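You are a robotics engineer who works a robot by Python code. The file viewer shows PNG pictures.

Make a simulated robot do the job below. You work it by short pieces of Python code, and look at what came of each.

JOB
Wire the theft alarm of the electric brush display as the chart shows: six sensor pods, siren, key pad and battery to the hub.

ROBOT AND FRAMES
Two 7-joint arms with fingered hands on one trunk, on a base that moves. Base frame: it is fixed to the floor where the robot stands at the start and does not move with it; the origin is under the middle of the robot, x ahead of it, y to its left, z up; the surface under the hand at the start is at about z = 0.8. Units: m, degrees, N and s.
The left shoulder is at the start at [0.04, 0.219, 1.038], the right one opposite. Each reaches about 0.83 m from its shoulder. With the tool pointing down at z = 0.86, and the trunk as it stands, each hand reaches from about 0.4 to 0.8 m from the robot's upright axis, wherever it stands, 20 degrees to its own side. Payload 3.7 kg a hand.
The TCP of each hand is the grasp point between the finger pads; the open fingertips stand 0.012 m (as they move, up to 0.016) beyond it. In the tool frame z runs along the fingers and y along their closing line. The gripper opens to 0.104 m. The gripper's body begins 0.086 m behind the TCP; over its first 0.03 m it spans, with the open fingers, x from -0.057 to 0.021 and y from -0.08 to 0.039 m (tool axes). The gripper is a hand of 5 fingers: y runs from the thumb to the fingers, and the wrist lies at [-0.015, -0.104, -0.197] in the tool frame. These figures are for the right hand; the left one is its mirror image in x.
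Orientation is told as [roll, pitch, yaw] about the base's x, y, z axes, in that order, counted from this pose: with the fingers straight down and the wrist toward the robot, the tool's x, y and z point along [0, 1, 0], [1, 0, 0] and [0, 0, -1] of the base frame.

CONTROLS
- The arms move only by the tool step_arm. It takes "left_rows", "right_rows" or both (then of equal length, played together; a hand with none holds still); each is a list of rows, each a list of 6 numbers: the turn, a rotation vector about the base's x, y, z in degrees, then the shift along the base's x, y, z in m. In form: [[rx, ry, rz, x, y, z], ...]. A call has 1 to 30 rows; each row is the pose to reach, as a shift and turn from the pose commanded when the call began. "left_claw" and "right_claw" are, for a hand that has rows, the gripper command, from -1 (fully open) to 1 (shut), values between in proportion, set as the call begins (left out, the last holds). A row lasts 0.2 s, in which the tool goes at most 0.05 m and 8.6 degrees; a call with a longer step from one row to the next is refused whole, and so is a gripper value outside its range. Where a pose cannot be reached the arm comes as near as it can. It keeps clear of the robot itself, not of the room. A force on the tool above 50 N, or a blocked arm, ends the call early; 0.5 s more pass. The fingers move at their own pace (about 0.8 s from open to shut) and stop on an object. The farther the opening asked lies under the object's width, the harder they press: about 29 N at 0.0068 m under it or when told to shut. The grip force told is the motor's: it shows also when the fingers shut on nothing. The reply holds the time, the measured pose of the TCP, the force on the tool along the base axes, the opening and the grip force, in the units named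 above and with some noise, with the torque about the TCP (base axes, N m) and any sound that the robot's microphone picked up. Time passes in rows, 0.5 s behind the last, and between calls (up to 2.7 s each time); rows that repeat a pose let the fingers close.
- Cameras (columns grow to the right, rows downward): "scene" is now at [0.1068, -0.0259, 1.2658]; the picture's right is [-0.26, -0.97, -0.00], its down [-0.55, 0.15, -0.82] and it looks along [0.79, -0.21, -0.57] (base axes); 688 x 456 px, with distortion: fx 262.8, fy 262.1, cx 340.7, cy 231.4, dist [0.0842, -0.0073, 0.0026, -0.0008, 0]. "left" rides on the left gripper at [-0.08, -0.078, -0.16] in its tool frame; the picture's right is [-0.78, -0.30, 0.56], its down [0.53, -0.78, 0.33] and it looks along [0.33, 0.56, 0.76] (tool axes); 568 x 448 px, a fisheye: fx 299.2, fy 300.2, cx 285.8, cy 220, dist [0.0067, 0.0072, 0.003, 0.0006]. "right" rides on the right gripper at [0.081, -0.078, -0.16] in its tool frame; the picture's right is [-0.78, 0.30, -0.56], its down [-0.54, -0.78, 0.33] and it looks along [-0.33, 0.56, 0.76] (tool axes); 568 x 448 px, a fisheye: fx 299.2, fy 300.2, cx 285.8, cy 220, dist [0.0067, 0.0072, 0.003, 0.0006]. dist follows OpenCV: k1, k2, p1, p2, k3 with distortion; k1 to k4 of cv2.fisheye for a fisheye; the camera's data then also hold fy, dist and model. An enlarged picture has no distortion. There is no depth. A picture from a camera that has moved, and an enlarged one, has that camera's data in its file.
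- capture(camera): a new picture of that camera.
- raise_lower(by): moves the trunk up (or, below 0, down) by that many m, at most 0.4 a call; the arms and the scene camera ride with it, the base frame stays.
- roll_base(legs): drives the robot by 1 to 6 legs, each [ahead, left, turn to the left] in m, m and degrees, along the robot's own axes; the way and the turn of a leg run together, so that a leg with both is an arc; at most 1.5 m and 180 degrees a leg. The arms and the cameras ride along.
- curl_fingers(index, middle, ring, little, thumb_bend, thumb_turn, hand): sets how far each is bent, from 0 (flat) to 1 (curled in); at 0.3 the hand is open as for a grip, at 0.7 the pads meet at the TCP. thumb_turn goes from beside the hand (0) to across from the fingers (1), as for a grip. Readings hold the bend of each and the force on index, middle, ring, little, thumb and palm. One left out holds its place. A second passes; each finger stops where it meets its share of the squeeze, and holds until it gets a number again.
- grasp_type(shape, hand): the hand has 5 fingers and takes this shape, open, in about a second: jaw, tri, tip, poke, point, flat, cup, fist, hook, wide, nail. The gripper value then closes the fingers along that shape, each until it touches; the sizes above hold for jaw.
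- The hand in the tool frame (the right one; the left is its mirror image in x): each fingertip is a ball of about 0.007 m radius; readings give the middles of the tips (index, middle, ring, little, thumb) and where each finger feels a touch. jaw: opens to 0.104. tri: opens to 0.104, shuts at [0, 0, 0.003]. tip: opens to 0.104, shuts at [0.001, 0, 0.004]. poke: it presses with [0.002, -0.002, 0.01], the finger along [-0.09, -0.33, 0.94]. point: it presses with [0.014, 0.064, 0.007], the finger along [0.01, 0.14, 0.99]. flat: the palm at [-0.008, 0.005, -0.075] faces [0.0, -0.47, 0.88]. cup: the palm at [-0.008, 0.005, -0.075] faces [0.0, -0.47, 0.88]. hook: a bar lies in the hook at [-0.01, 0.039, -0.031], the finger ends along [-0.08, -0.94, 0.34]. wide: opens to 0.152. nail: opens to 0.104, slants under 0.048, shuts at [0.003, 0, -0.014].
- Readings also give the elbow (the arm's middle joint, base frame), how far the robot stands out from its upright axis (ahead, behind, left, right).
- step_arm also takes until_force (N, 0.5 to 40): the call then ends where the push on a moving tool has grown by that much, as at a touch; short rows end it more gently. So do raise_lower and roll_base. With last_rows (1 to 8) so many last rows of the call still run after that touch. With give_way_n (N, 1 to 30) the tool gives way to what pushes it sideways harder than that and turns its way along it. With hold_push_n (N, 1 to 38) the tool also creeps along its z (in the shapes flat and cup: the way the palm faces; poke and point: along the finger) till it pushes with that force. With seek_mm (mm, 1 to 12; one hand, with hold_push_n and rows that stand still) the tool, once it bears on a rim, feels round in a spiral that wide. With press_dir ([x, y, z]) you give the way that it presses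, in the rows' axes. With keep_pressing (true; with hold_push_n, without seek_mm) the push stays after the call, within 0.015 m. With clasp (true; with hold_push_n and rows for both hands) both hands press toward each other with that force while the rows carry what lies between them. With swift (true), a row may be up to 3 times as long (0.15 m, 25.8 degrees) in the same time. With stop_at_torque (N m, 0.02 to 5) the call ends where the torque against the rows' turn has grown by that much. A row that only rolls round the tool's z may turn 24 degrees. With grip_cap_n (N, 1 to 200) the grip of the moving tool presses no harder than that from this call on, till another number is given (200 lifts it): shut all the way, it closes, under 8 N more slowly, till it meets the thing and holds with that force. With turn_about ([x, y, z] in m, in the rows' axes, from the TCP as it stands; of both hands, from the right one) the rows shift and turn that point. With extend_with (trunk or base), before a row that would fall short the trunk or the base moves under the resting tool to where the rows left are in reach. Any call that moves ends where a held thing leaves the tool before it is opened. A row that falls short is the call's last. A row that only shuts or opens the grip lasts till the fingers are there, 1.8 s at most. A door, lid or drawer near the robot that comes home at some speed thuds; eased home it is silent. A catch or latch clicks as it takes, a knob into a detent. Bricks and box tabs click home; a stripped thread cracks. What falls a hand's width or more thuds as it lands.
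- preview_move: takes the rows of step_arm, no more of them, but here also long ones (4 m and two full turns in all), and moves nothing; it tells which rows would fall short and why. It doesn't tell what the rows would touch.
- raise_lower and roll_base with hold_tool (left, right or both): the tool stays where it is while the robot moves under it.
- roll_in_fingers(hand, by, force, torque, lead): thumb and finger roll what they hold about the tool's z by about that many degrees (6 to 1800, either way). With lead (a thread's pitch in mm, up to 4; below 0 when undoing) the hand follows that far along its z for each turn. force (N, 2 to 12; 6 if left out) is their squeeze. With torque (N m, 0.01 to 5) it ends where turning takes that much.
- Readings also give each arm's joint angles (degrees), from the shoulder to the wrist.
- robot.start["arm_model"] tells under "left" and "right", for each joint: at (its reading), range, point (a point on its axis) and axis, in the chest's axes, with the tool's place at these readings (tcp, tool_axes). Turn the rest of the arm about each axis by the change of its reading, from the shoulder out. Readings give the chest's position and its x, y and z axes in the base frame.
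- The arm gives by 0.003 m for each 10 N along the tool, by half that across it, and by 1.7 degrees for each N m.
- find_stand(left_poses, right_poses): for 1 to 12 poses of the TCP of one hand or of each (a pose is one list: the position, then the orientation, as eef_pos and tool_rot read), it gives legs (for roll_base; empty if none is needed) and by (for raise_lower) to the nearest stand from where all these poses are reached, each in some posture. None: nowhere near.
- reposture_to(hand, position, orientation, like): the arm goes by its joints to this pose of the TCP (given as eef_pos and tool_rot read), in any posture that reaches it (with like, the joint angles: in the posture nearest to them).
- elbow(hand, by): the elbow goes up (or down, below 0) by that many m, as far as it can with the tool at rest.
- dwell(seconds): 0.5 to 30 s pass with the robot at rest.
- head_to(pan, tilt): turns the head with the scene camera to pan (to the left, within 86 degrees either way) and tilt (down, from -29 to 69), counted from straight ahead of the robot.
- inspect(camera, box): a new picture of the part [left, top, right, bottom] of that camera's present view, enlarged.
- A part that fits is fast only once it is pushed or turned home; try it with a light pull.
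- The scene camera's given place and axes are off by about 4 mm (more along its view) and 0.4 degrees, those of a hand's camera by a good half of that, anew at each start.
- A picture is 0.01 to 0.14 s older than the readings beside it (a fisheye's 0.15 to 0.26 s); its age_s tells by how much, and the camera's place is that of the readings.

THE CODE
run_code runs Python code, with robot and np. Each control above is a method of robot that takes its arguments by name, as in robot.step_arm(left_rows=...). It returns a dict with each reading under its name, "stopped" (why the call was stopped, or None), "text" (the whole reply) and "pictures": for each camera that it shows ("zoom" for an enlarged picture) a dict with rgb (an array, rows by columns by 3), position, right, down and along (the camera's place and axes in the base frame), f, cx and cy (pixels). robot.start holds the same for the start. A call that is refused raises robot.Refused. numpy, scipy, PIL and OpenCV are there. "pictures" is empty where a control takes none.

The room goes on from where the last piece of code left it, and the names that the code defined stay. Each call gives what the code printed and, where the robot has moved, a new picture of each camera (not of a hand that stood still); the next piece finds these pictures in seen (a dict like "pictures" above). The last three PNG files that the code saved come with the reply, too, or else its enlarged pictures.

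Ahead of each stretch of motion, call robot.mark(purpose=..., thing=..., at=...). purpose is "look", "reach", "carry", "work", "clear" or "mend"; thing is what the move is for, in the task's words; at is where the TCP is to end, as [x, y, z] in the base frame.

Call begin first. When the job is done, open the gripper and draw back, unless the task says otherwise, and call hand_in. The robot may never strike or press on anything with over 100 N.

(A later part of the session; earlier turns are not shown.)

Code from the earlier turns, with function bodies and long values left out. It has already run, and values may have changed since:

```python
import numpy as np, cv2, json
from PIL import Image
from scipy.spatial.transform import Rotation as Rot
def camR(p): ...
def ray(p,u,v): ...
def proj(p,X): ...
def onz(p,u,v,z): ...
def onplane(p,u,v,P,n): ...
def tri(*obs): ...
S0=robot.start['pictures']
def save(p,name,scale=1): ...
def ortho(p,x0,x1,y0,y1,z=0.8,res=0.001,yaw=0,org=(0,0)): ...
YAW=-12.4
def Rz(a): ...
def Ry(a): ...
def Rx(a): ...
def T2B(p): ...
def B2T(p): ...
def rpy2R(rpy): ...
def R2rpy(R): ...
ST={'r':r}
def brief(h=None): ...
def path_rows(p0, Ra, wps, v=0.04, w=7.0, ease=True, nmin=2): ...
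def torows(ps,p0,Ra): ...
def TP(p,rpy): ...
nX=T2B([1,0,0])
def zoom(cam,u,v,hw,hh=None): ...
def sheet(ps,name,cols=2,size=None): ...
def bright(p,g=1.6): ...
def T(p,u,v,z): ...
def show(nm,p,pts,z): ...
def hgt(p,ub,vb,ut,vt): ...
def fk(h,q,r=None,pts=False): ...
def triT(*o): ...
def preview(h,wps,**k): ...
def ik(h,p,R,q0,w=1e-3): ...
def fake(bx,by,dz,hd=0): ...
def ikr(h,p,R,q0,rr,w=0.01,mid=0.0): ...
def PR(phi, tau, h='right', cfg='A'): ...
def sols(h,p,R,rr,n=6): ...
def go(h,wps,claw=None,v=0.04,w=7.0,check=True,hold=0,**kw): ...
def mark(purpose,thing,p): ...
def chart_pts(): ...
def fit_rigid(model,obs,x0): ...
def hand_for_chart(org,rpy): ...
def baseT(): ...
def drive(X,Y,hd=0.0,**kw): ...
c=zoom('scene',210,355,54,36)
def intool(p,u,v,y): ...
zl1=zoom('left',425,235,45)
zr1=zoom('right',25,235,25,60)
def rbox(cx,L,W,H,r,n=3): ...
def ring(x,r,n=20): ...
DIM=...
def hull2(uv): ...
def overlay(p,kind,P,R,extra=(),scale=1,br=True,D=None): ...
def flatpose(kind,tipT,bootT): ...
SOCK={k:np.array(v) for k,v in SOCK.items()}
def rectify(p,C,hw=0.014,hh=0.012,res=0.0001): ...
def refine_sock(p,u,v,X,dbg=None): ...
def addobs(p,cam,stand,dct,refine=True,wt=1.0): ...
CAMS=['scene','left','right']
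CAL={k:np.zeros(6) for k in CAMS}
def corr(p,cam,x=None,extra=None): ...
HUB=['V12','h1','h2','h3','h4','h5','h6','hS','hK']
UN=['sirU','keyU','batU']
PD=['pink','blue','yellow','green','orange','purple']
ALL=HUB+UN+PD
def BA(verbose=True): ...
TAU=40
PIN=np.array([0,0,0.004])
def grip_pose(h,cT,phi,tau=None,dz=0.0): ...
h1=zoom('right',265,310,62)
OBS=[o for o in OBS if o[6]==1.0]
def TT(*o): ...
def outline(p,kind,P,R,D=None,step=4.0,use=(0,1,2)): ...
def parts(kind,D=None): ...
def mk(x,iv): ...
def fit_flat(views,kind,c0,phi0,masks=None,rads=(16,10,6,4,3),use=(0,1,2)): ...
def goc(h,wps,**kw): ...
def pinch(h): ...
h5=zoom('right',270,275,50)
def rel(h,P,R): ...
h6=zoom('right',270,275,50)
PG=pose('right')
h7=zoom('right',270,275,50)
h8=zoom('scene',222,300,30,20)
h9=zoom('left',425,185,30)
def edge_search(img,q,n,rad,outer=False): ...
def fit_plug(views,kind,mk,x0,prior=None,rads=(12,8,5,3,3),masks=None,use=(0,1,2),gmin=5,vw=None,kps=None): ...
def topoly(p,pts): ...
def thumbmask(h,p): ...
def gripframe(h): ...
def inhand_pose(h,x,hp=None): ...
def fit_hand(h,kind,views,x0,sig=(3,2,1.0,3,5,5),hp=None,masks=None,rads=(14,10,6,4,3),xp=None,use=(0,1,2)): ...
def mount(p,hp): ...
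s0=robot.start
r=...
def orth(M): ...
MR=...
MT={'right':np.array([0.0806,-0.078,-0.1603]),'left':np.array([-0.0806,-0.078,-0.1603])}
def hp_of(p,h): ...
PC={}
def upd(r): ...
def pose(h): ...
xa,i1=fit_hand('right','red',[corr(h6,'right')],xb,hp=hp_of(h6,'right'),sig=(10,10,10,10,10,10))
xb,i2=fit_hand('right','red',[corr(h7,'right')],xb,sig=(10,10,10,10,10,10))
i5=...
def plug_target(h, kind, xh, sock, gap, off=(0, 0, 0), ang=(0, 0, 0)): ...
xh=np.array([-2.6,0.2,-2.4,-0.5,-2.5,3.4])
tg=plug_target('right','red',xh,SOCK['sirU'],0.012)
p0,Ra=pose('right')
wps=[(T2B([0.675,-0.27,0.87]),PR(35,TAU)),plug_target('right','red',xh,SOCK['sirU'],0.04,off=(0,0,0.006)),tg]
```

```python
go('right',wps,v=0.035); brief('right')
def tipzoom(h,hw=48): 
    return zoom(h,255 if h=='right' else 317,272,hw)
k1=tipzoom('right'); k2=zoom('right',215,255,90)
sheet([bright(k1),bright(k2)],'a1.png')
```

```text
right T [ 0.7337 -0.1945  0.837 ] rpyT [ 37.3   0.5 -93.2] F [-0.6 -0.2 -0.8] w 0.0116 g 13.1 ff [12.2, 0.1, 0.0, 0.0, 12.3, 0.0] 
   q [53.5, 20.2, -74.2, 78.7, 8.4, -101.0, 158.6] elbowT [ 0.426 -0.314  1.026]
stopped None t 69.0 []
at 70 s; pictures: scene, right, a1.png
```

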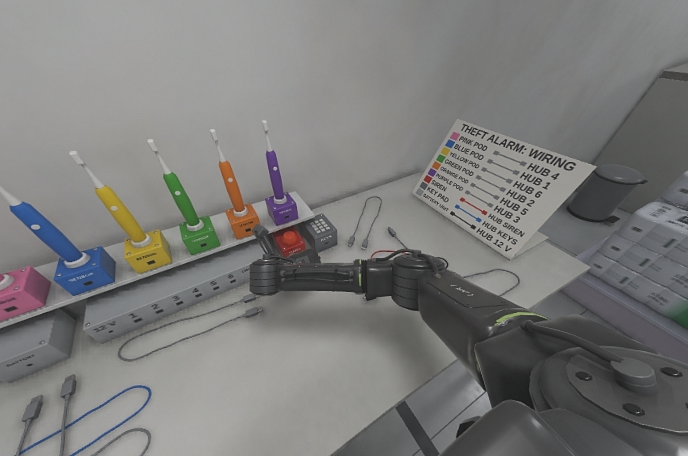

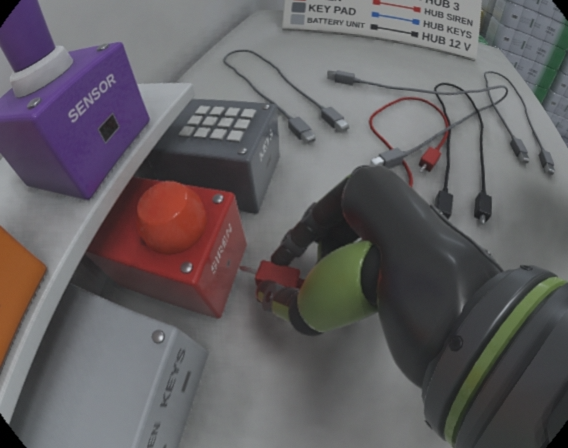

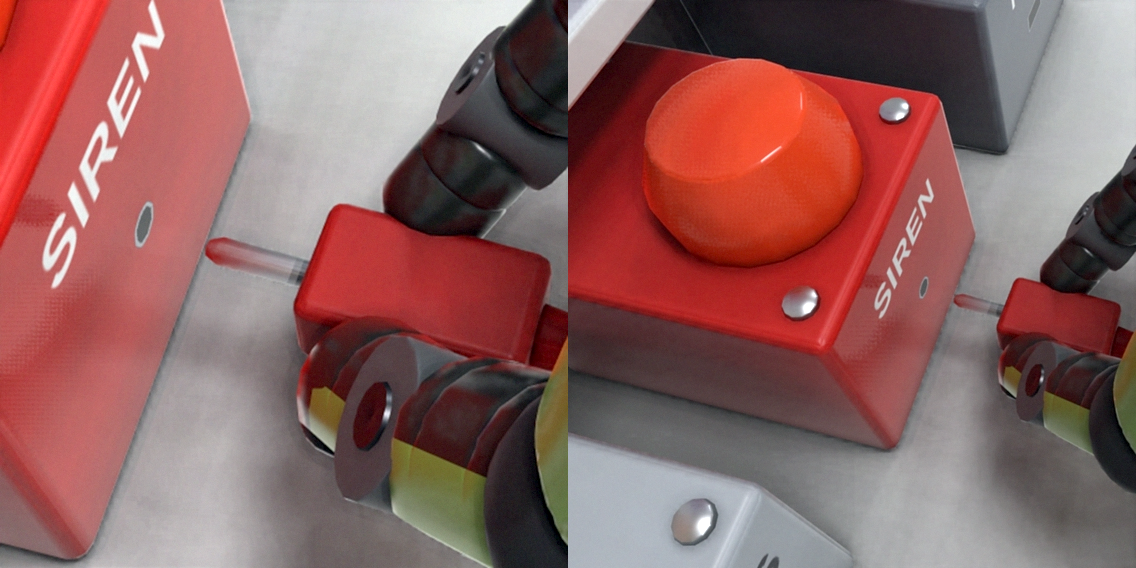

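```python
k3=zoom('right',108,128,45); k4=zoom('right',190,385,45); k5=zoom('right',270,152,30)
def auto_obs(p,cam,stand,names,add=True):
    q=corr(p,cam); d_={}
    for k in names:
        u,v=proj(q,T2B(SOCK[k])); (u2,v2),sz=refine_sock(q,u,v,SOCK[k][0]); d_[k]=(u2,v2)
        print(k,'pred',np.round([u,v],1),'found',np.round([u2,v2],1),np.round(sz,1))
        if add: OBS.append((p,cam,stand,k,u2,v2,0.6))
    return d_
so=auto_obs(k1,'right',3,['sirU']); auto_obs(k3,'right',3,['purple']); auto_obs(k4,'right',3,['hK']); auto_obs(k5,'right',3,['keyU'])
def fit_hand2(h,kind,p,x0,z0,sc0=1.0,sig=(3,2,0.3,2,4,4),ssc=0.01,rads=(10,6,4,3,3),use=(0,1,2)):
    v=corr(p,h); hp=hp_of(p,h); xp=np.array(x0,float); xp[2]=z0
    def mk(x,iv):
        P,R=inhand_pose(h,x,hp); return P,R*(1+x[6]/100),None
    x,e,n=fit_plug([v],kind,mk,np.r_[x0,(sc0-1)*100],prior=lambda x:np.r_[(x[:6]-xp)/np.array(sig),(x[6]/100+1-sc0)/ssc],rads=rads,masks=[thumbmask(h,v)],use=use)
    D=DIM[kind]; tip=x[:3]+Rot.from_euler('xyz',x[3:6],degrees=True).as_matrix()[:,0]*(D['L']/2+D['tl'])*1e3*(1+x[6]/100)
    print('in hand',x.round(2),'tip',tip.round(2),'res',round(e,2),n,'sd',fit_plug.sd.round(2))
    return x[:6],overlay(v,kind,*mk(x,0)[:2]),mk(x,0)
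xh,im,(Pp,Rp,_)=fit_hand2('right','red',k1,xh,-2.4)
tipT=B2T(Pp+Rp[:,0]*0.028); print('tip',tipT)
q=corr(k1,'right'); print('socket by z',T(q,*so['sirU'],SOCK['sirU'][2]),'by X',B2T(onplane(q,*so['sirU'],T2B(SOCK['sirU']),nX)),SOCK['sirU'])
Image.fromarray(im).save('a1.png')
S_,cal,st=BA()
```

```text
sirU pred [119.1 227.2] found [113.9 263.6] [18.4 13.4]
purple pred [296.2 307.4] found [332.4 317. ] [13.2  9.2]
hK pred [274.3 239.5] found [292.6 223.1] [17.1  9.8]
keyU pred [257.2 359.4] found [248.9 405.2] [17.6 11.4]
in hand [-1.01  1.04 -2.42  3.58 -5.49  1.54 -1.4 ] tip [26.47  1.78  0.22] res 0.33 [135] sd [0.08 0.14 0.3  1.68 0.52 0.25 0.26]
tip [ 0.7626 -0.1943  0.8328]
socket by z [ 0.7729 -0.1898  0.8323] by X [ 0.7741 -0.191   0.8292] [ 0.7741 -0.1946  0.8323]
rms 2.8660593009461266 max 28.379684810391346
{'V12': 0.2436, 'h1': 0.1945, 'h2': 0.1524, 'h3': 0.1103, 'h4': 0.0683, 'h5': 0.0265, 'h6': -0.0156, 'hS': -0.0638, 'hK': -0.1103, 'sirU': -0.1965, 'keyU': -0.3018, 'batU': 0.3686, 'pink': 0.3438, 'blue': 0.2337, 'yellow': 0.1235, 'green': 0.0136, 'orange': -0.0964, 'purple': -0.2066}
[ 0.7735  0.8275  0.8334  0.9415 -0.0029] [0.0014 0.0013 0.0018 0.0019 0.0026]
[[ 1.27 -0.61  3.51  0.13 -0.35  0.38]
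 [ 1.51 -0.04 -1.67  0.06  0.18 -0.06]
 [ 0.73  2.23 -7.68  0.6   0.42 -0.04]]
[[1.88 2.43 2.14 0.17 0.14 0.1 ]
 [1.45 1.38 1.97 0.12 0.1  0.11]
 [1.09 1.42 1.78 0.2  0.12 0.13]]
[[ 0.41  0.04  0.03]
 [ 0.22  0.14  0.08]
 [-0.61  0.88  0.02]
 [-0.04 -1.08 -0.14]]
[0.08 0.1  1.28 1.21 0.18 0.03]
at 73 s; pictures: a1.png
```

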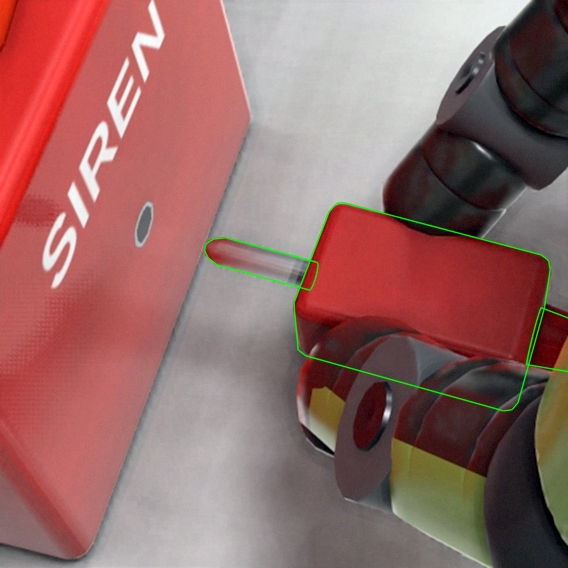

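```python
OBS=[o for o in OBS if o[2]!=3]
sheet([bright(k3),bright(k4),bright(k5)],'a1.png')
```

```text
at 73 s; pictures: a1.png
```

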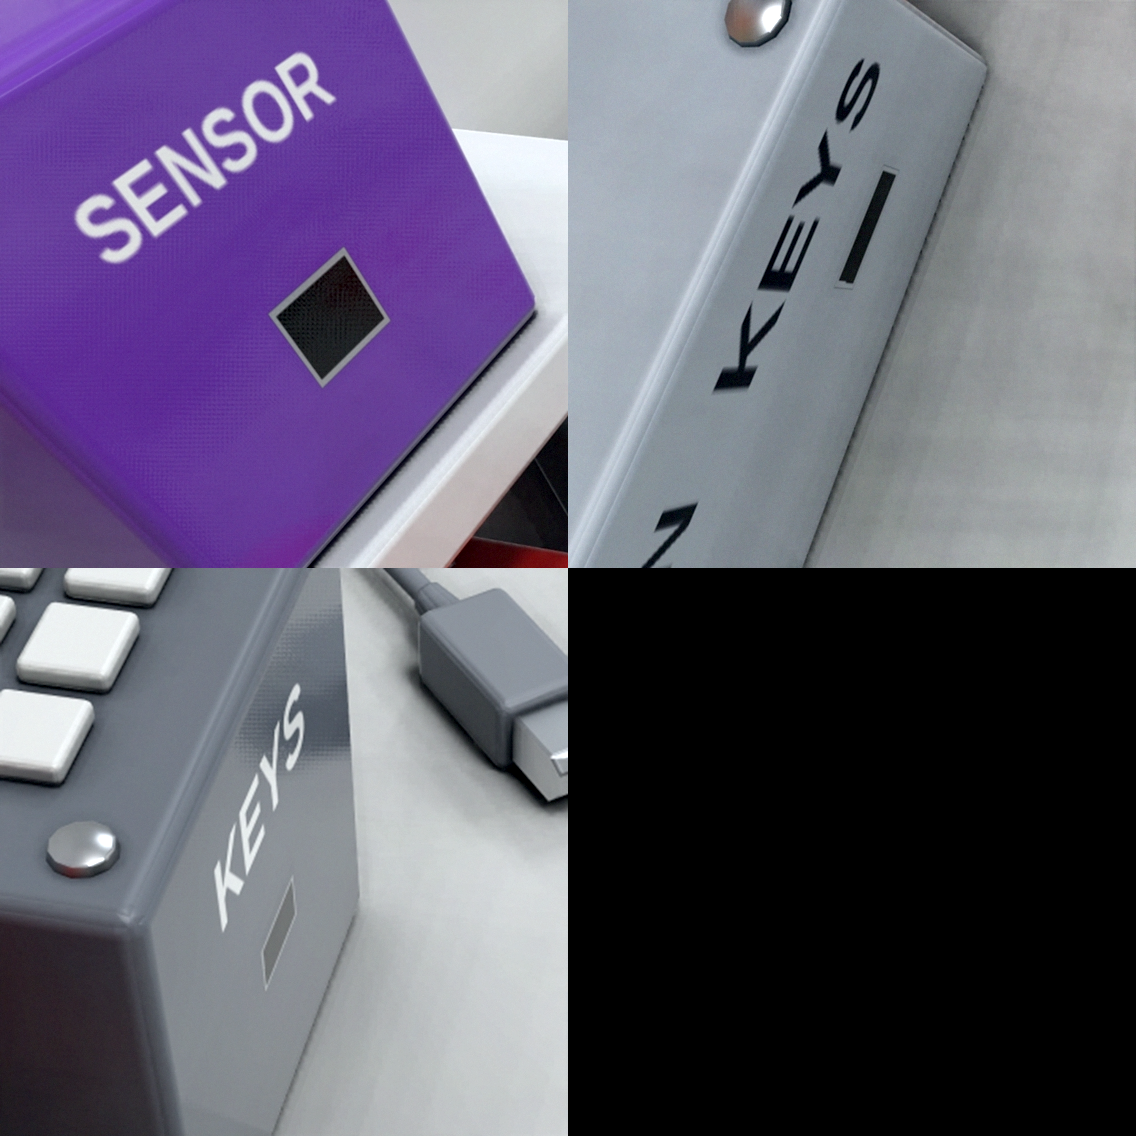

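```python
addobs(k1,'right',3,dict(sirU=(144.6,224.2)),refine=False,wt=0.6); addobs(k3,'right',3,dict(purple=(331,317)),refine=False,wt=0.6)
addobs(k4,'right',3,dict(hK=(299.5,227.5)),refine=False,wt=0.6); addobs(k5,'right',3,dict(keyU=(279,365.5)),refine=False,wt=0.6)
S_,cal,st=BA()
for k in ALL: SOCK[k]=S_[k]
for i,k in enumerate(CAMS): CAL[k]=cal[i]
xh,im,(Pp,Rp,_)=fit_hand2('right','red',k1,xh,-2.4)
tipT=B2T(Pp+Rp[:,0]*0.028); print('tip',tipT)
q=corr(k1,'right'); print('socket by z',T(q,144.6,224.2,SOCK['sirU'][2]),SOCK['sirU'])
# socket height over the unit's lower edge
sk=T(q,144.6,224.2,SOCK['sirU'][2])
for u,v in [(250,128),(176,300),(90,548)]: print(B2T(onplane(q,u,v,T2B(sk),nX)),T(q,u,v,0.7997))
print(TT((c,'scene',349,152),(zl1,'left',247,241),(zr1,'right',103,500),(h1,'right',132,398)))
```

```text
rms 0.2565472076138665 max 0.9053813477880908
{'V12': 0.2448, 'h1': 0.1958, 'h2': 0.1538, 'h3': 0.1117, 'h4': 0.0697, 'h5': 0.028, 'h6': -0.0141, 'hS': -0.0621, 'hK': -0.1082, 'sirU': -0.1951, 'keyU': -0.3, 'batU': 0.3694, 'pink': 0.3449, 'blue': 0.235, 'yellow': 0.1249, 'green': 0.015, 'orange': -0.0949, 'purple': -0.2049}
[ 0.7718  0.8268  0.8323  0.9392 -0.0034] [0.0013 0.0013 0.0017 0.0017 0.0025]
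[[ 2.23 -1.53  5.28 -0.09 -0.51  0.32]
 [ 0.95  0.37 -0.42 -0.12  0.25 -0.11]
 [ 0.19  0.36 -5.39 -0.12  0.12  0.04]]
[[1.8  2.35 2.06 0.16 0.13 0.1 ]
 [1.38 1.32 1.88 0.11 0.1  0.11]
 [1.02 1.29 1.65 0.1  0.11 0.12]]
[[ 0.39 -0.13 -0.04]
 [ 0.33 -0.03 -0.01]
 [-0.33  0.43  0.  ]
 [-0.39 -0.27  0.05]]
[0.1  0.05 0.76 0.08 0.1  0.02]
in hand [-1.13  1.93 -2.42  3.83 -5.51  1.51 -0.73] tip [26.53  2.66  0.25] res 0.31 [134] sd [0.08 0.14 0.31 1.31 0.51 0.24 0.26]
tip [ 0.7627 -0.1934  0.8328]
socket by z [ 0.7713 -0.1948  0.8323] [ 0.7725 -0.1951  0.8323]
[ 0.7713 -0.225   0.8057] [ 0.7732 -0.2282  0.7997]
[ 0.7713 -0.1949  0.8097] [ 0.7746 -0.1989  0.7997]
[ 0.7713 -0.1617  0.8068] [ 0.7736 -0.1633  0.7997]
(array([ 0.6246, -0.3536,  0.8072]), array([0.0001, 0.0012, 0.001 , 0.0008]))
at 73 s; pictures: none, as the robot has not moved
```

```python
SZ={k:(0.0132,0.0090) for k in ALL}; SZ.update(hK=(0.0132,0.0054),keyU=(0.0132,0.0054),V12=(0.0059,),batU=(0.0059,),hS=(0.0039,),sirU=(0.0039,))
def sock_outline(k,n=48):
    s_=SZ[k]
    if len(s_)==1:
        a=np.linspace(0,2*np.pi,n+1); return np.stack([0*a,s_[0]/2*np.cos(a),s_[0]/2*np.sin(a)],1)
    w,h=s_[0]/2,s_[1]/2; cs=np.array([[0,w,h],[0,-w,h],[0,-w,-h],[0,w,-h],[0,w,h]])
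    return np.vstack([np.linspace(cs[i],cs[i+1],n//4,endpoint=False) for i in range(4)]+[cs[:1]])
def find_sock(q,k,C0=None,rng_=0.005):
    C0=np.array(SOCK[k] if C0 is None else C0); O=sock_outline(k)
    g_=cv2.GaussianBlur(np.asarray(q['rgb']).astype('float32').mean(2),(0,0),0.8)
    gx=cv2.Sobel(g_,cv2.CV_32F,1,0,ksize=3)/8; gy=cv2.Sobel(g_,cv2.CV_32F,0,1,ksize=3)/8
    uv=proj(q,(C0+O)@Rz(YAW).T); mid=(uv[1:]+uv[:-1])/2; t=uv[1:]-uv[:-1]; ln=np.linalg.norm(t,axis=1); n=np.stack([t[:,1],-t[:,0]],1)/ln[:,None]
    n*=np.sign(((mid-mid.mean(0))*n).sum(1))[:,None]; w=np.sqrt(ln)
    c0=proj(q,T2B(C0)); J=np.stack([proj(q,T2B(C0+[.001,0,0]))-c0,proj(q,T2B(C0+[0,.001,0]))-c0],1)
    best=np.zeros(2)
    for R_,st_ in ((rng_*1e3,0.12),(0.2,0.02)):
        a=np.arange(-R_,R_+1e-9,st_); D=np.stack(np.meshgrid(a,a,indexing='ij'),-1).reshape(-1,2)+best
        P=(mid[None]+(D@J.T)[:,None]).astype('float32')
        v=cv2.remap(gx,P[...,0],P[...,1],cv2.INTER_LINEAR)*n[:,0]+cv2.remap(gy,P[...,0],P[...,1],cv2.INTER_LINEAR)*n[:,1]
        sc=(np.tanh(v/8)*w).sum(1)/w.sum(); best=D[sc.argmax()]
    return C0+np.r_[best/1e3,0],sc.max()
def tip_of(kind,P,R): return B2T(P+R[:,0]*(DIM[kind]['L']/2+DIM[kind]['tl']))
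def look(h,kind,k,xh,z0,C0=None,name='a1.png',rng_=0.004,keep=None,**kw):
    p=tipzoom(h); q=corr(p,h)
    xh,im,(P,R,_)=fit_hand2(h,kind,p,xh,z0,**kw)
    C,sc=find_sock(q,k,C0,rng_)
    tip=tip_of(kind,P,R); Rn=orth(R); ang=Rot.from_matrix(Rz(-YAW-0.2)@Rn).as_euler('xyz',degrees=True)
    print('socket',C,'score',round(sc,2),'| tip-socket mm',((tip-C)*1e3).round(2),'ang',ang.round(1))
    uv=proj(q,(C+sock_outline(k))@Rz(YAW).T); cv2.polylines(im,[(uv*16).astype('int32')],True,(0,255,255),1,cv2.LINE_AA,4)
    sheet([bright(p),im],name); look.p=p
    return xh,C
xh,C=look('right','red','sirU',xh,-2.4,sc0=0.993)
mark('work','red lead into the siren',plug_target('right','red',xh,C,-0.014)[0])
tg=plug_target('right','red',xh*[1,1,1,0,1,1],C,0.0025)
go('right',[tg],v=0.005,w=2,hold=1); brief('right')
xh,C=look('right','red','sirU',xh,-2.4,C0=C,sc0=0.993,name='a2.png')
```

```text
in hand [-1.01  2.25 -2.4   1.86 -6.92  2.09 -0.59] tip [26.6   3.26  0.96] res 0.28 [141] sd [0.08 0.14 0.3  1.32 0.41 0.2  0.23]
socket [ 0.7715 -0.1948  0.8323] score 0.72 | tip-socket mm [-8.77  1.82  1.06] ang [ 2.4 -4.3 -1.3]
right T [ 0.7411 -0.1973  0.8386] rpyT [ 33.5  -0.2 -91.9] F [ 0.4 -0.   0.2] w 0.0118 g 13.1 ff [11.6, 0.1, 0.1, 0.0, 11.6, 0.0] 
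   q [55.8, 19.8, -74.7, 76.0, 12.3, -100.1, 154.3] elbowT [ 0.435 -0.309  1.034]
stopped None t 77.2 []
in hand [-1.36  2.17 -2.39 -0.29 -7.08  3.63 -0.56] tip [26.22  3.92  1.04] res 0.32 [141] sd [0.08 0.14 0.3  1.34 0.39 0.19 0.23]
socket [ 0.7721 -0.195   0.8323] score 0.54 | tip-socket mm [-2.46  0.75  1.12] ang [-0.1 -0.6  1.5]
at 78 s; pictures: scene, right, a1.png, a2.png
```

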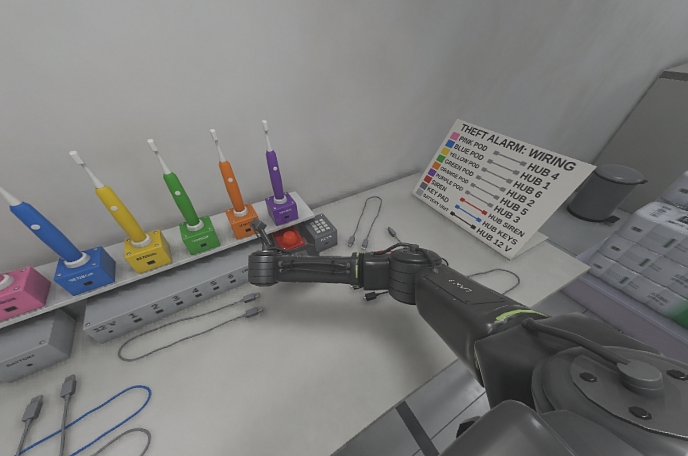

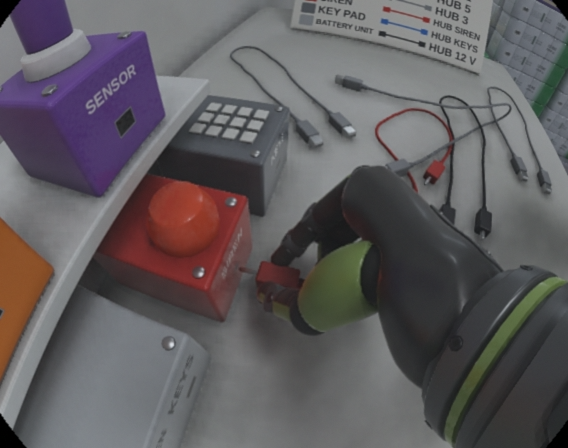

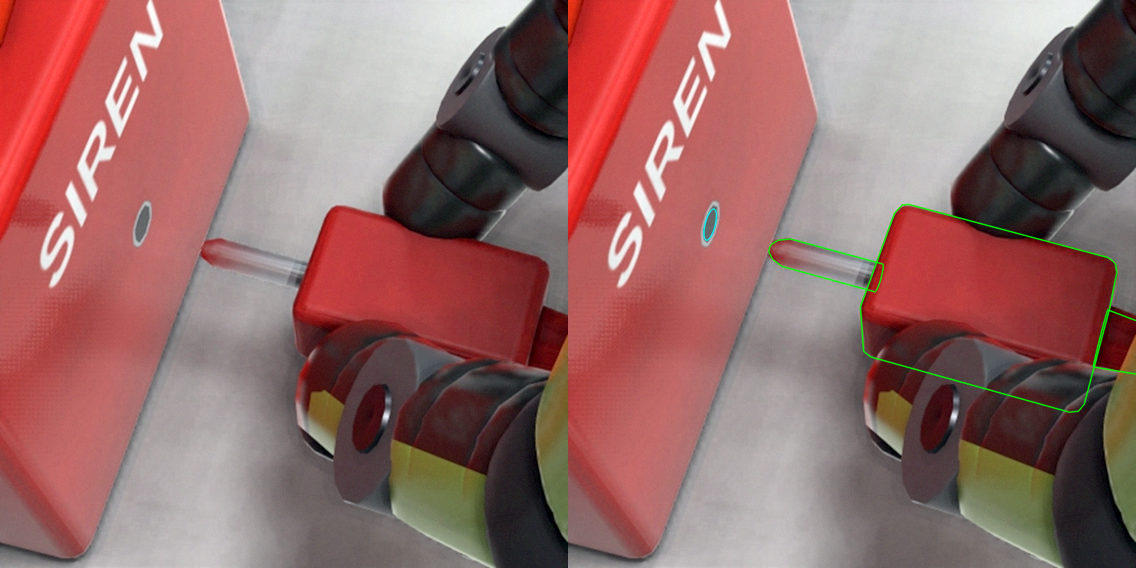

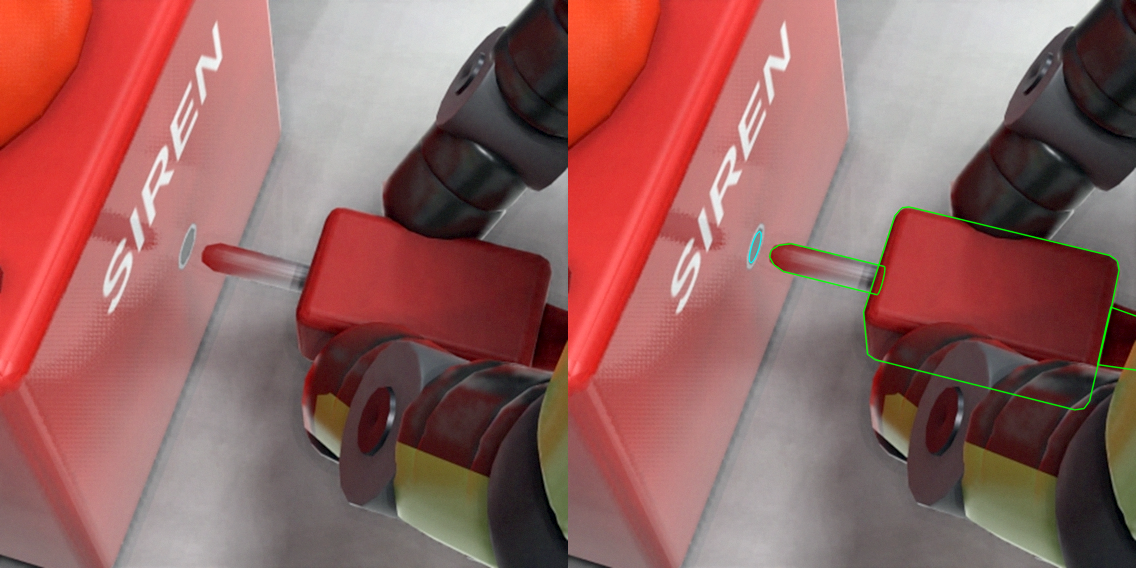

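```python
def feed(h,kind,xh,C,gaps,uf,off=(0,0,0),keep_rot=False):
    p0,Ra=pose(h)
    ps=[plug_target(h,kind,np.array(xh)*[1,1,1,0,1,1],C,g_,off=off) for g_ in gaps]
    r=upd(robot.step_arm(**{h+'_rows':torows(ps,p0,Ra)},until_force=uf)); brief(h); return r
r=feed('right','red',xh,C,[0.0018,0.001,-0.001,-0.003,-0.006,-0.009,-0.012,-0.0145],4)
print(r['text'][-400:])
xh2,C2=look('right','red','sirU',xh,-2.4,C0=C,sc0=0.993,use=(0,),rng_=0.001)
```

```text
right T [ 0.75   -0.1961  0.8371] rpyT [ 32.7  -0.7 -93.7] F [-1.2 -2.  -1.2] w 0.0107 g 20.8 ff [19.5, 0.1, 0.0, 0.0, 17.3, 0.0] 
   q [56.5, 17.3, -73.9, 71.3, 12.5, -100.2, 153.6] elbowT [ 0.439 -0.299  1.037]
stopped stopped in row 7 (right hand): the force on the tool changed by as much as was asked; the commanded pose now lies on the row's line, as far along as the tool got t 80.2 []
 y, heading: [0.1321, -0.0321, -12.8]
stands out: [0.625, 0.317, 0.604, 0.369]
chest position: [0.1375, -0.0306, 1.1996]
chest axes: [[0.9759, -0.218, -0.0016], [0.218, 0.9759, -0.001], [0.0018, 0.0006, 1.0]]
head pan, tilt: [-30.0, 42.0]
stopped in row 7 (right hand): the force on the tool changed by as much as was asked; the commanded pose now lies on the row's line, as far along as the tool got
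in hand [-1.9   1.49 -2.41 -0.05 -4.21  2.29 -1.15] tip [25.68  2.59 -0.38] res 0.26 [81] sd [0.09 0.14 0.3  1.25 0.81 0.38 0.35]
socket [ 0.7728 -0.1944  0.8323] score 0.41 | tip-socket mm [ 4.91 -1.03 -2.18] ang [-0.5  3.1 -1.7]
at 80 s; pictures: scene, right, a1.png
```

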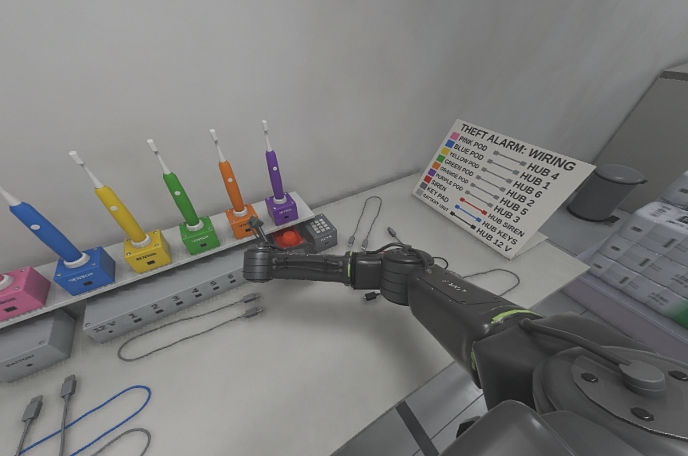

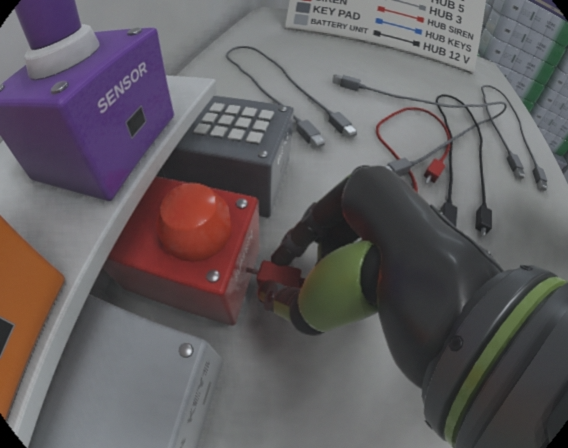

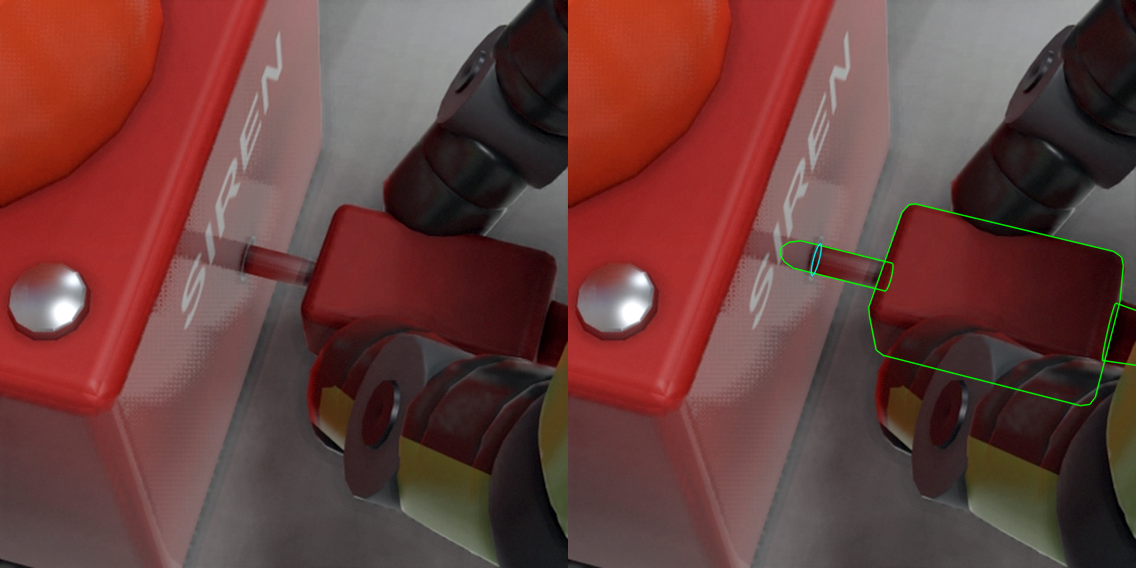

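```python
def shiftT(h,ds,uf=None,**kw):
    rows=[[0,0,0]+[float(x) for x in T2B(d_)] for d_ in ds]
    if uf: kw['until_force']=uf
    r=upd(robot.step_arm(**{h+'_rows':rows},**kw)); brief(h)
    ex=[ln for ln in r['text'].split('\n') if ':' not in ln or 'sound' in ln or 'heard' in ln]
    if ex: print(ex)
    return r
r=shiftT('right',[[x_/1e3,0,-0.0006] for x_ in (2,4,6,8,9.5,11,12.5,14)],uf=14)
print(r['text'][-300:]); print([k for k in r.keys() if k not in robot.start])
p=tipzoom('right'); sheet([bright(p)],'a1.png')
```

```text
right T [ 0.7602 -0.197   0.8372] rpyT [ 32.3  -0.8 -93.8] F [-11.2  -1.6  -1.3] w 0.0093 g 29.3 ff [27.5, 0.0, 0.0, 0.0, 25.9, 0.0] 
   q [57.4, 15.6, -73.5, 66.8, 12.6, -98.1, 152.1] elbowT [ 0.441 -0.29   1.037]
stopped None t 82.2 ['heard: snap']
['heard: snap']
k travel left (down, up): [-0.437, 0.034]
robot x, y, heading: [0.1321, -0.032, -12.8]
stands out: [0.634, 0.318, 0.604, 0.36]
chest position: [0.1371, -0.0304, 1.2002]
chest axes: [[0.9759, -0.2181, -0.0003], [0.2181, 0.9759, -0.0011], [0.0005, 0.001, 1.0]]
head pan, tilt: [-30.0, 42.0]
heard: snap
['right_touch', "right joints allow a turn about the tool's z of", 'heard']
at 82 s; pictures: scene, right, a1.png
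```

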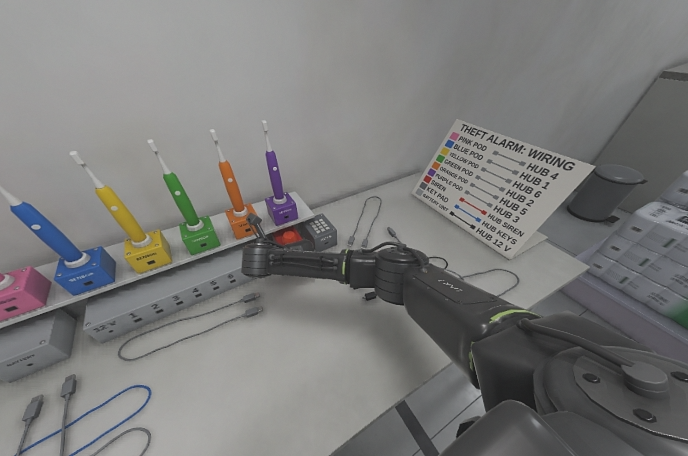

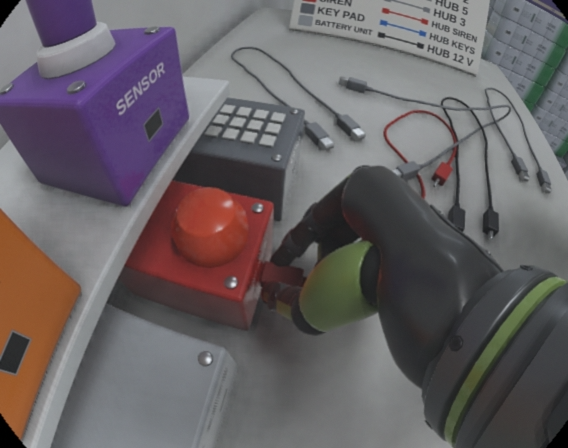

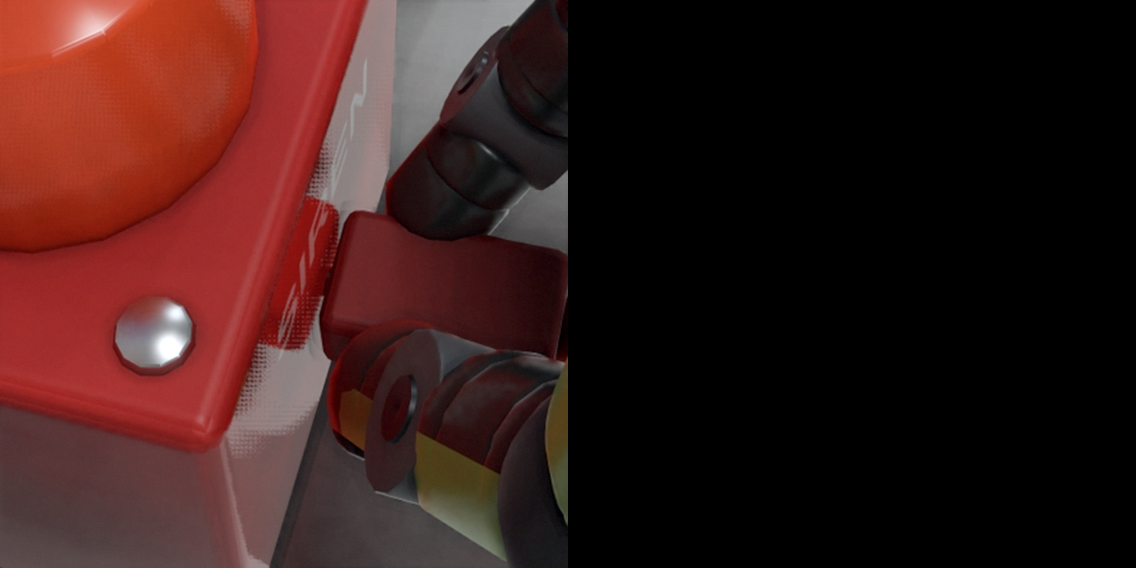

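```python
r=shiftT('right',[[-0.003,0,0],[-0.0055,0,0],[-0.0065,0,0],[-0.0065,0,0],[-0.0065,0,0]]); print(B2T(r['right_mean force']))
p=tipzoom('right'); sheet([bright(p)],'a1.png',cols=1)
```

```text
right T [ 0.7582 -0.1968  0.8362] rpyT [ 32.6  -0.7 -93.6] F [ 1.  -0.5 -3.2] w 0.0091 g 28.7 ff [28.6, 0.0, 0.1, 0.0, 26.9, 0.1] 
   q [56.9, 16.3, -73.4, 68.7, 12.2, -98.7, 152.6] elbowT [ 0.441 -0.292  1.036]
stopped None t 83.4 []
[ 0.6723 -1.5211 -2.52  ]
at 83 s; pictures: scene, a1.png
```

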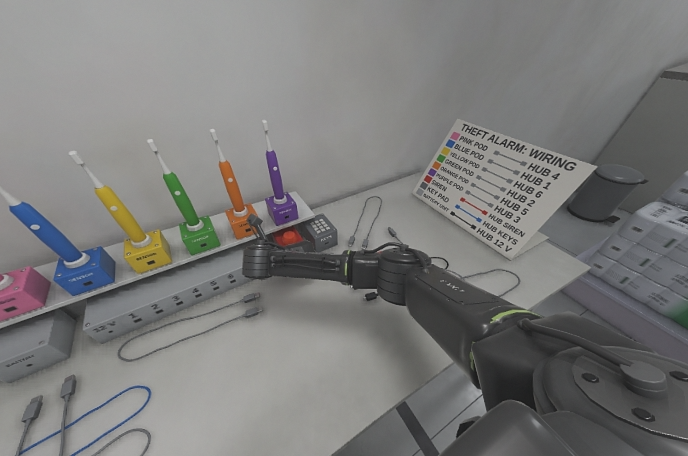

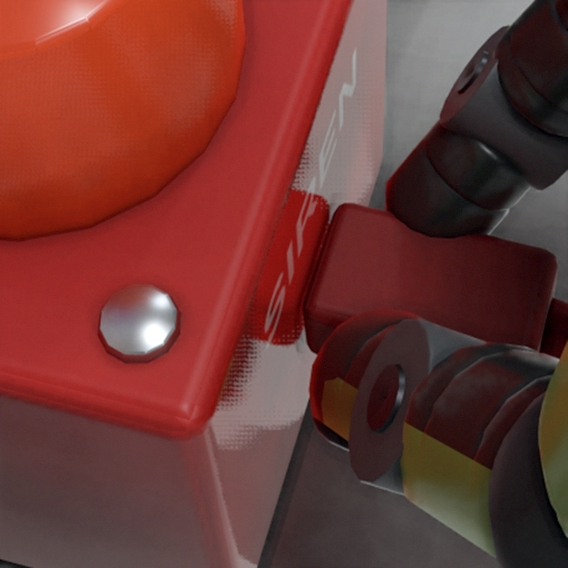

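```python
r=shiftT('right',[[-0.0015,0,-0.0005]]*3); F=B2T(r['right_mean force']); print(F)
p=tipzoom('right')
if F[0]>1.8:
    p0,Ra=pose('right'); mark('clear','red lead',p0+T2B([-0.04,0,0.05]))
    upd(robot.step_arm(right_rows=[[0]*6],right_claw=0.45))
    p2=tipzoom('right')
    go('right',[(p0+T2B([-0.012,0,0.018]),Ra),(p0+T2B([-0.05,-0.02,0.06]),Rz(10)@Ra)],v=0.03); brief('right')
    p3=zoom('right',220,290,70)
    sheet([bright(p),bright(p2),bright(p3)],'a1.png')
```

```text
right T [ 0.758  -0.1966  0.8371] rpyT [ 32.8  -0.6 -93.5] F [ 2.6 -1.5 -4.2] w 0.009 g 29.2 ff [28.3, 0.0, 0.0, 0.0, 26.7, 0.1] 
   q [56.8, 16.5, -73.4, 69.1, 12.1, -98.8, 152.7] elbowT [ 0.44  -0.292  1.037]
stopped None t 84.1 []
[ 2.7106 -1.4313 -3.62  ]
right T [ 0.7037 -0.2157  0.8972] rpyT [ 32.9  -0.7 -83.4] F [ 0.8 -0.1  0.3] w 0.0307 g 0.1 ff [0.0, 0.0, 0.0, 0.0, 0.1, 0.0] 
   q [56.8, 31.7, -72.5, 98.2, 15.0, -105.9, 147.7] elbowT [ 0.414 -0.372  1.053]
stopped None t 87.7 []
at 88 s; pictures: scene, right, a1.png
```

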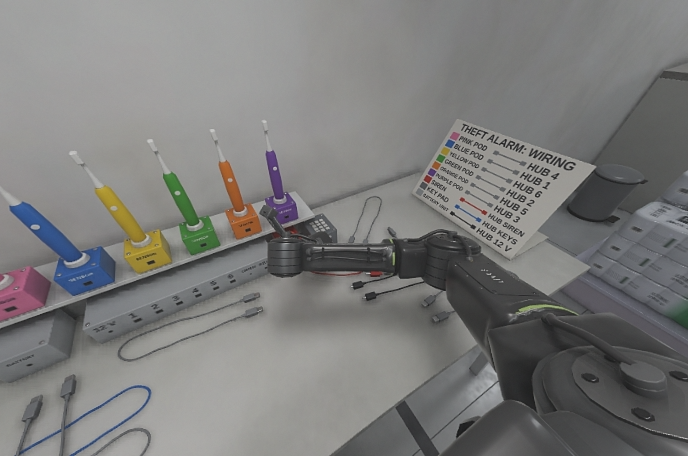

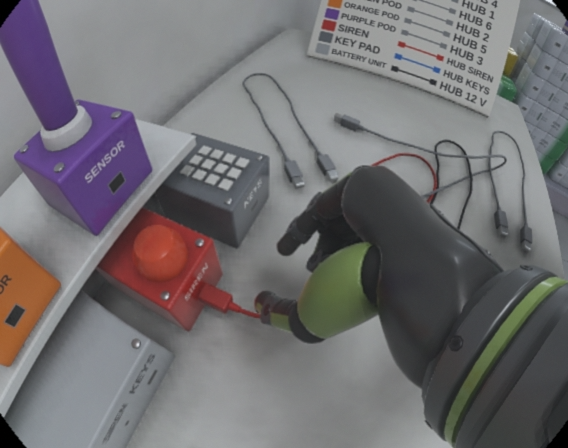

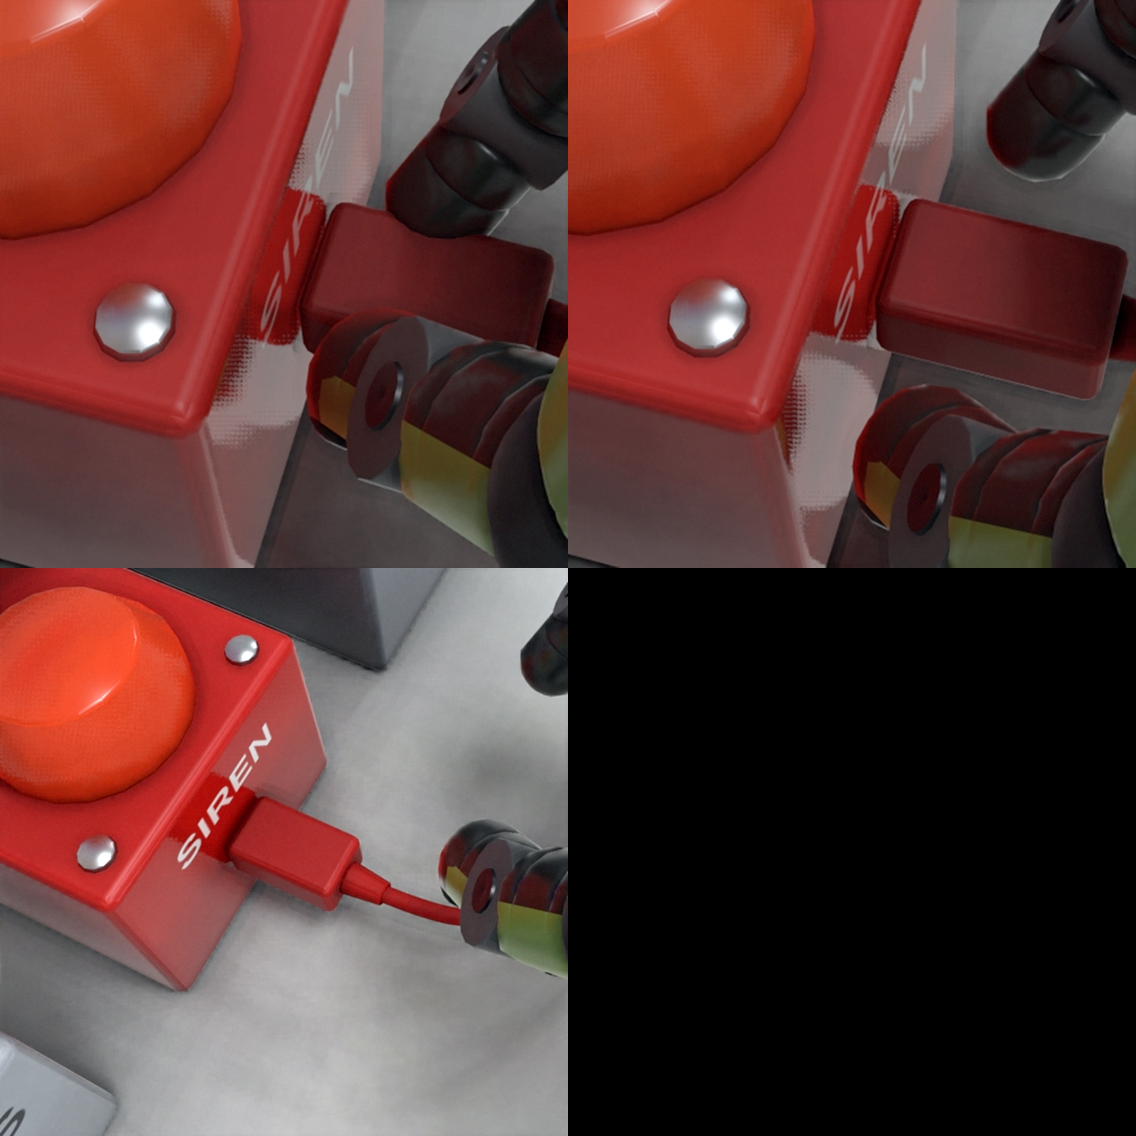

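```python
DONE=['sirU']
for k in HUB+UN: SOCK[k][2]=0.8313
for k in PD: SOCK[k][2]=0.9383
hp7=hp_of(h7,'right')
for nm,a_,b_ in [('PIP',(288,155),(262,115)),('DIP',(243,255),(236,228)),('midDIP',(428,225),None),('thumbIP',(378,368),(297,364))]:
    if b_:
        X,e=tri((corr(h9,'left'),*a_),(corr(h8,'scene'),*b_)); print(nm,hp7[1].T@(X-hp7[0]),e)
def zat(cam,PT,hw,hh=None):
    p=robot.capture(camera=cam)['pictures'][cam]; u,v=proj(corr(p,cam),T2B(PT)); 
    if cam=='scene' and hh is None: hh=hw*2/3
    return zoom(cam,u,v,hw,hh)
m1=zat('scene',[0.695,-0.035,0.806],30); m2=zat('left',[0.695,-0.035,0.806],24); m3=zat('scene',[0.62,-0.40,0.806],54); m4=zat('right',[0.6,-0.48,0.806],95)
sheet([bright(m1),bright(m3),bright(m2),bright(m4)],'a1.png')
```

```text
PIP [ 0.0142  0.028  -0.0338] [0.0005 0.0005]
DIP [ 0.0115  0.019  -0.0096] [0.0004 0.0004]
thumbIP [ 0.0109 -0.0262 -0.0174] [0.0001 0.0001]
at 88 s; pictures: a1.png
```

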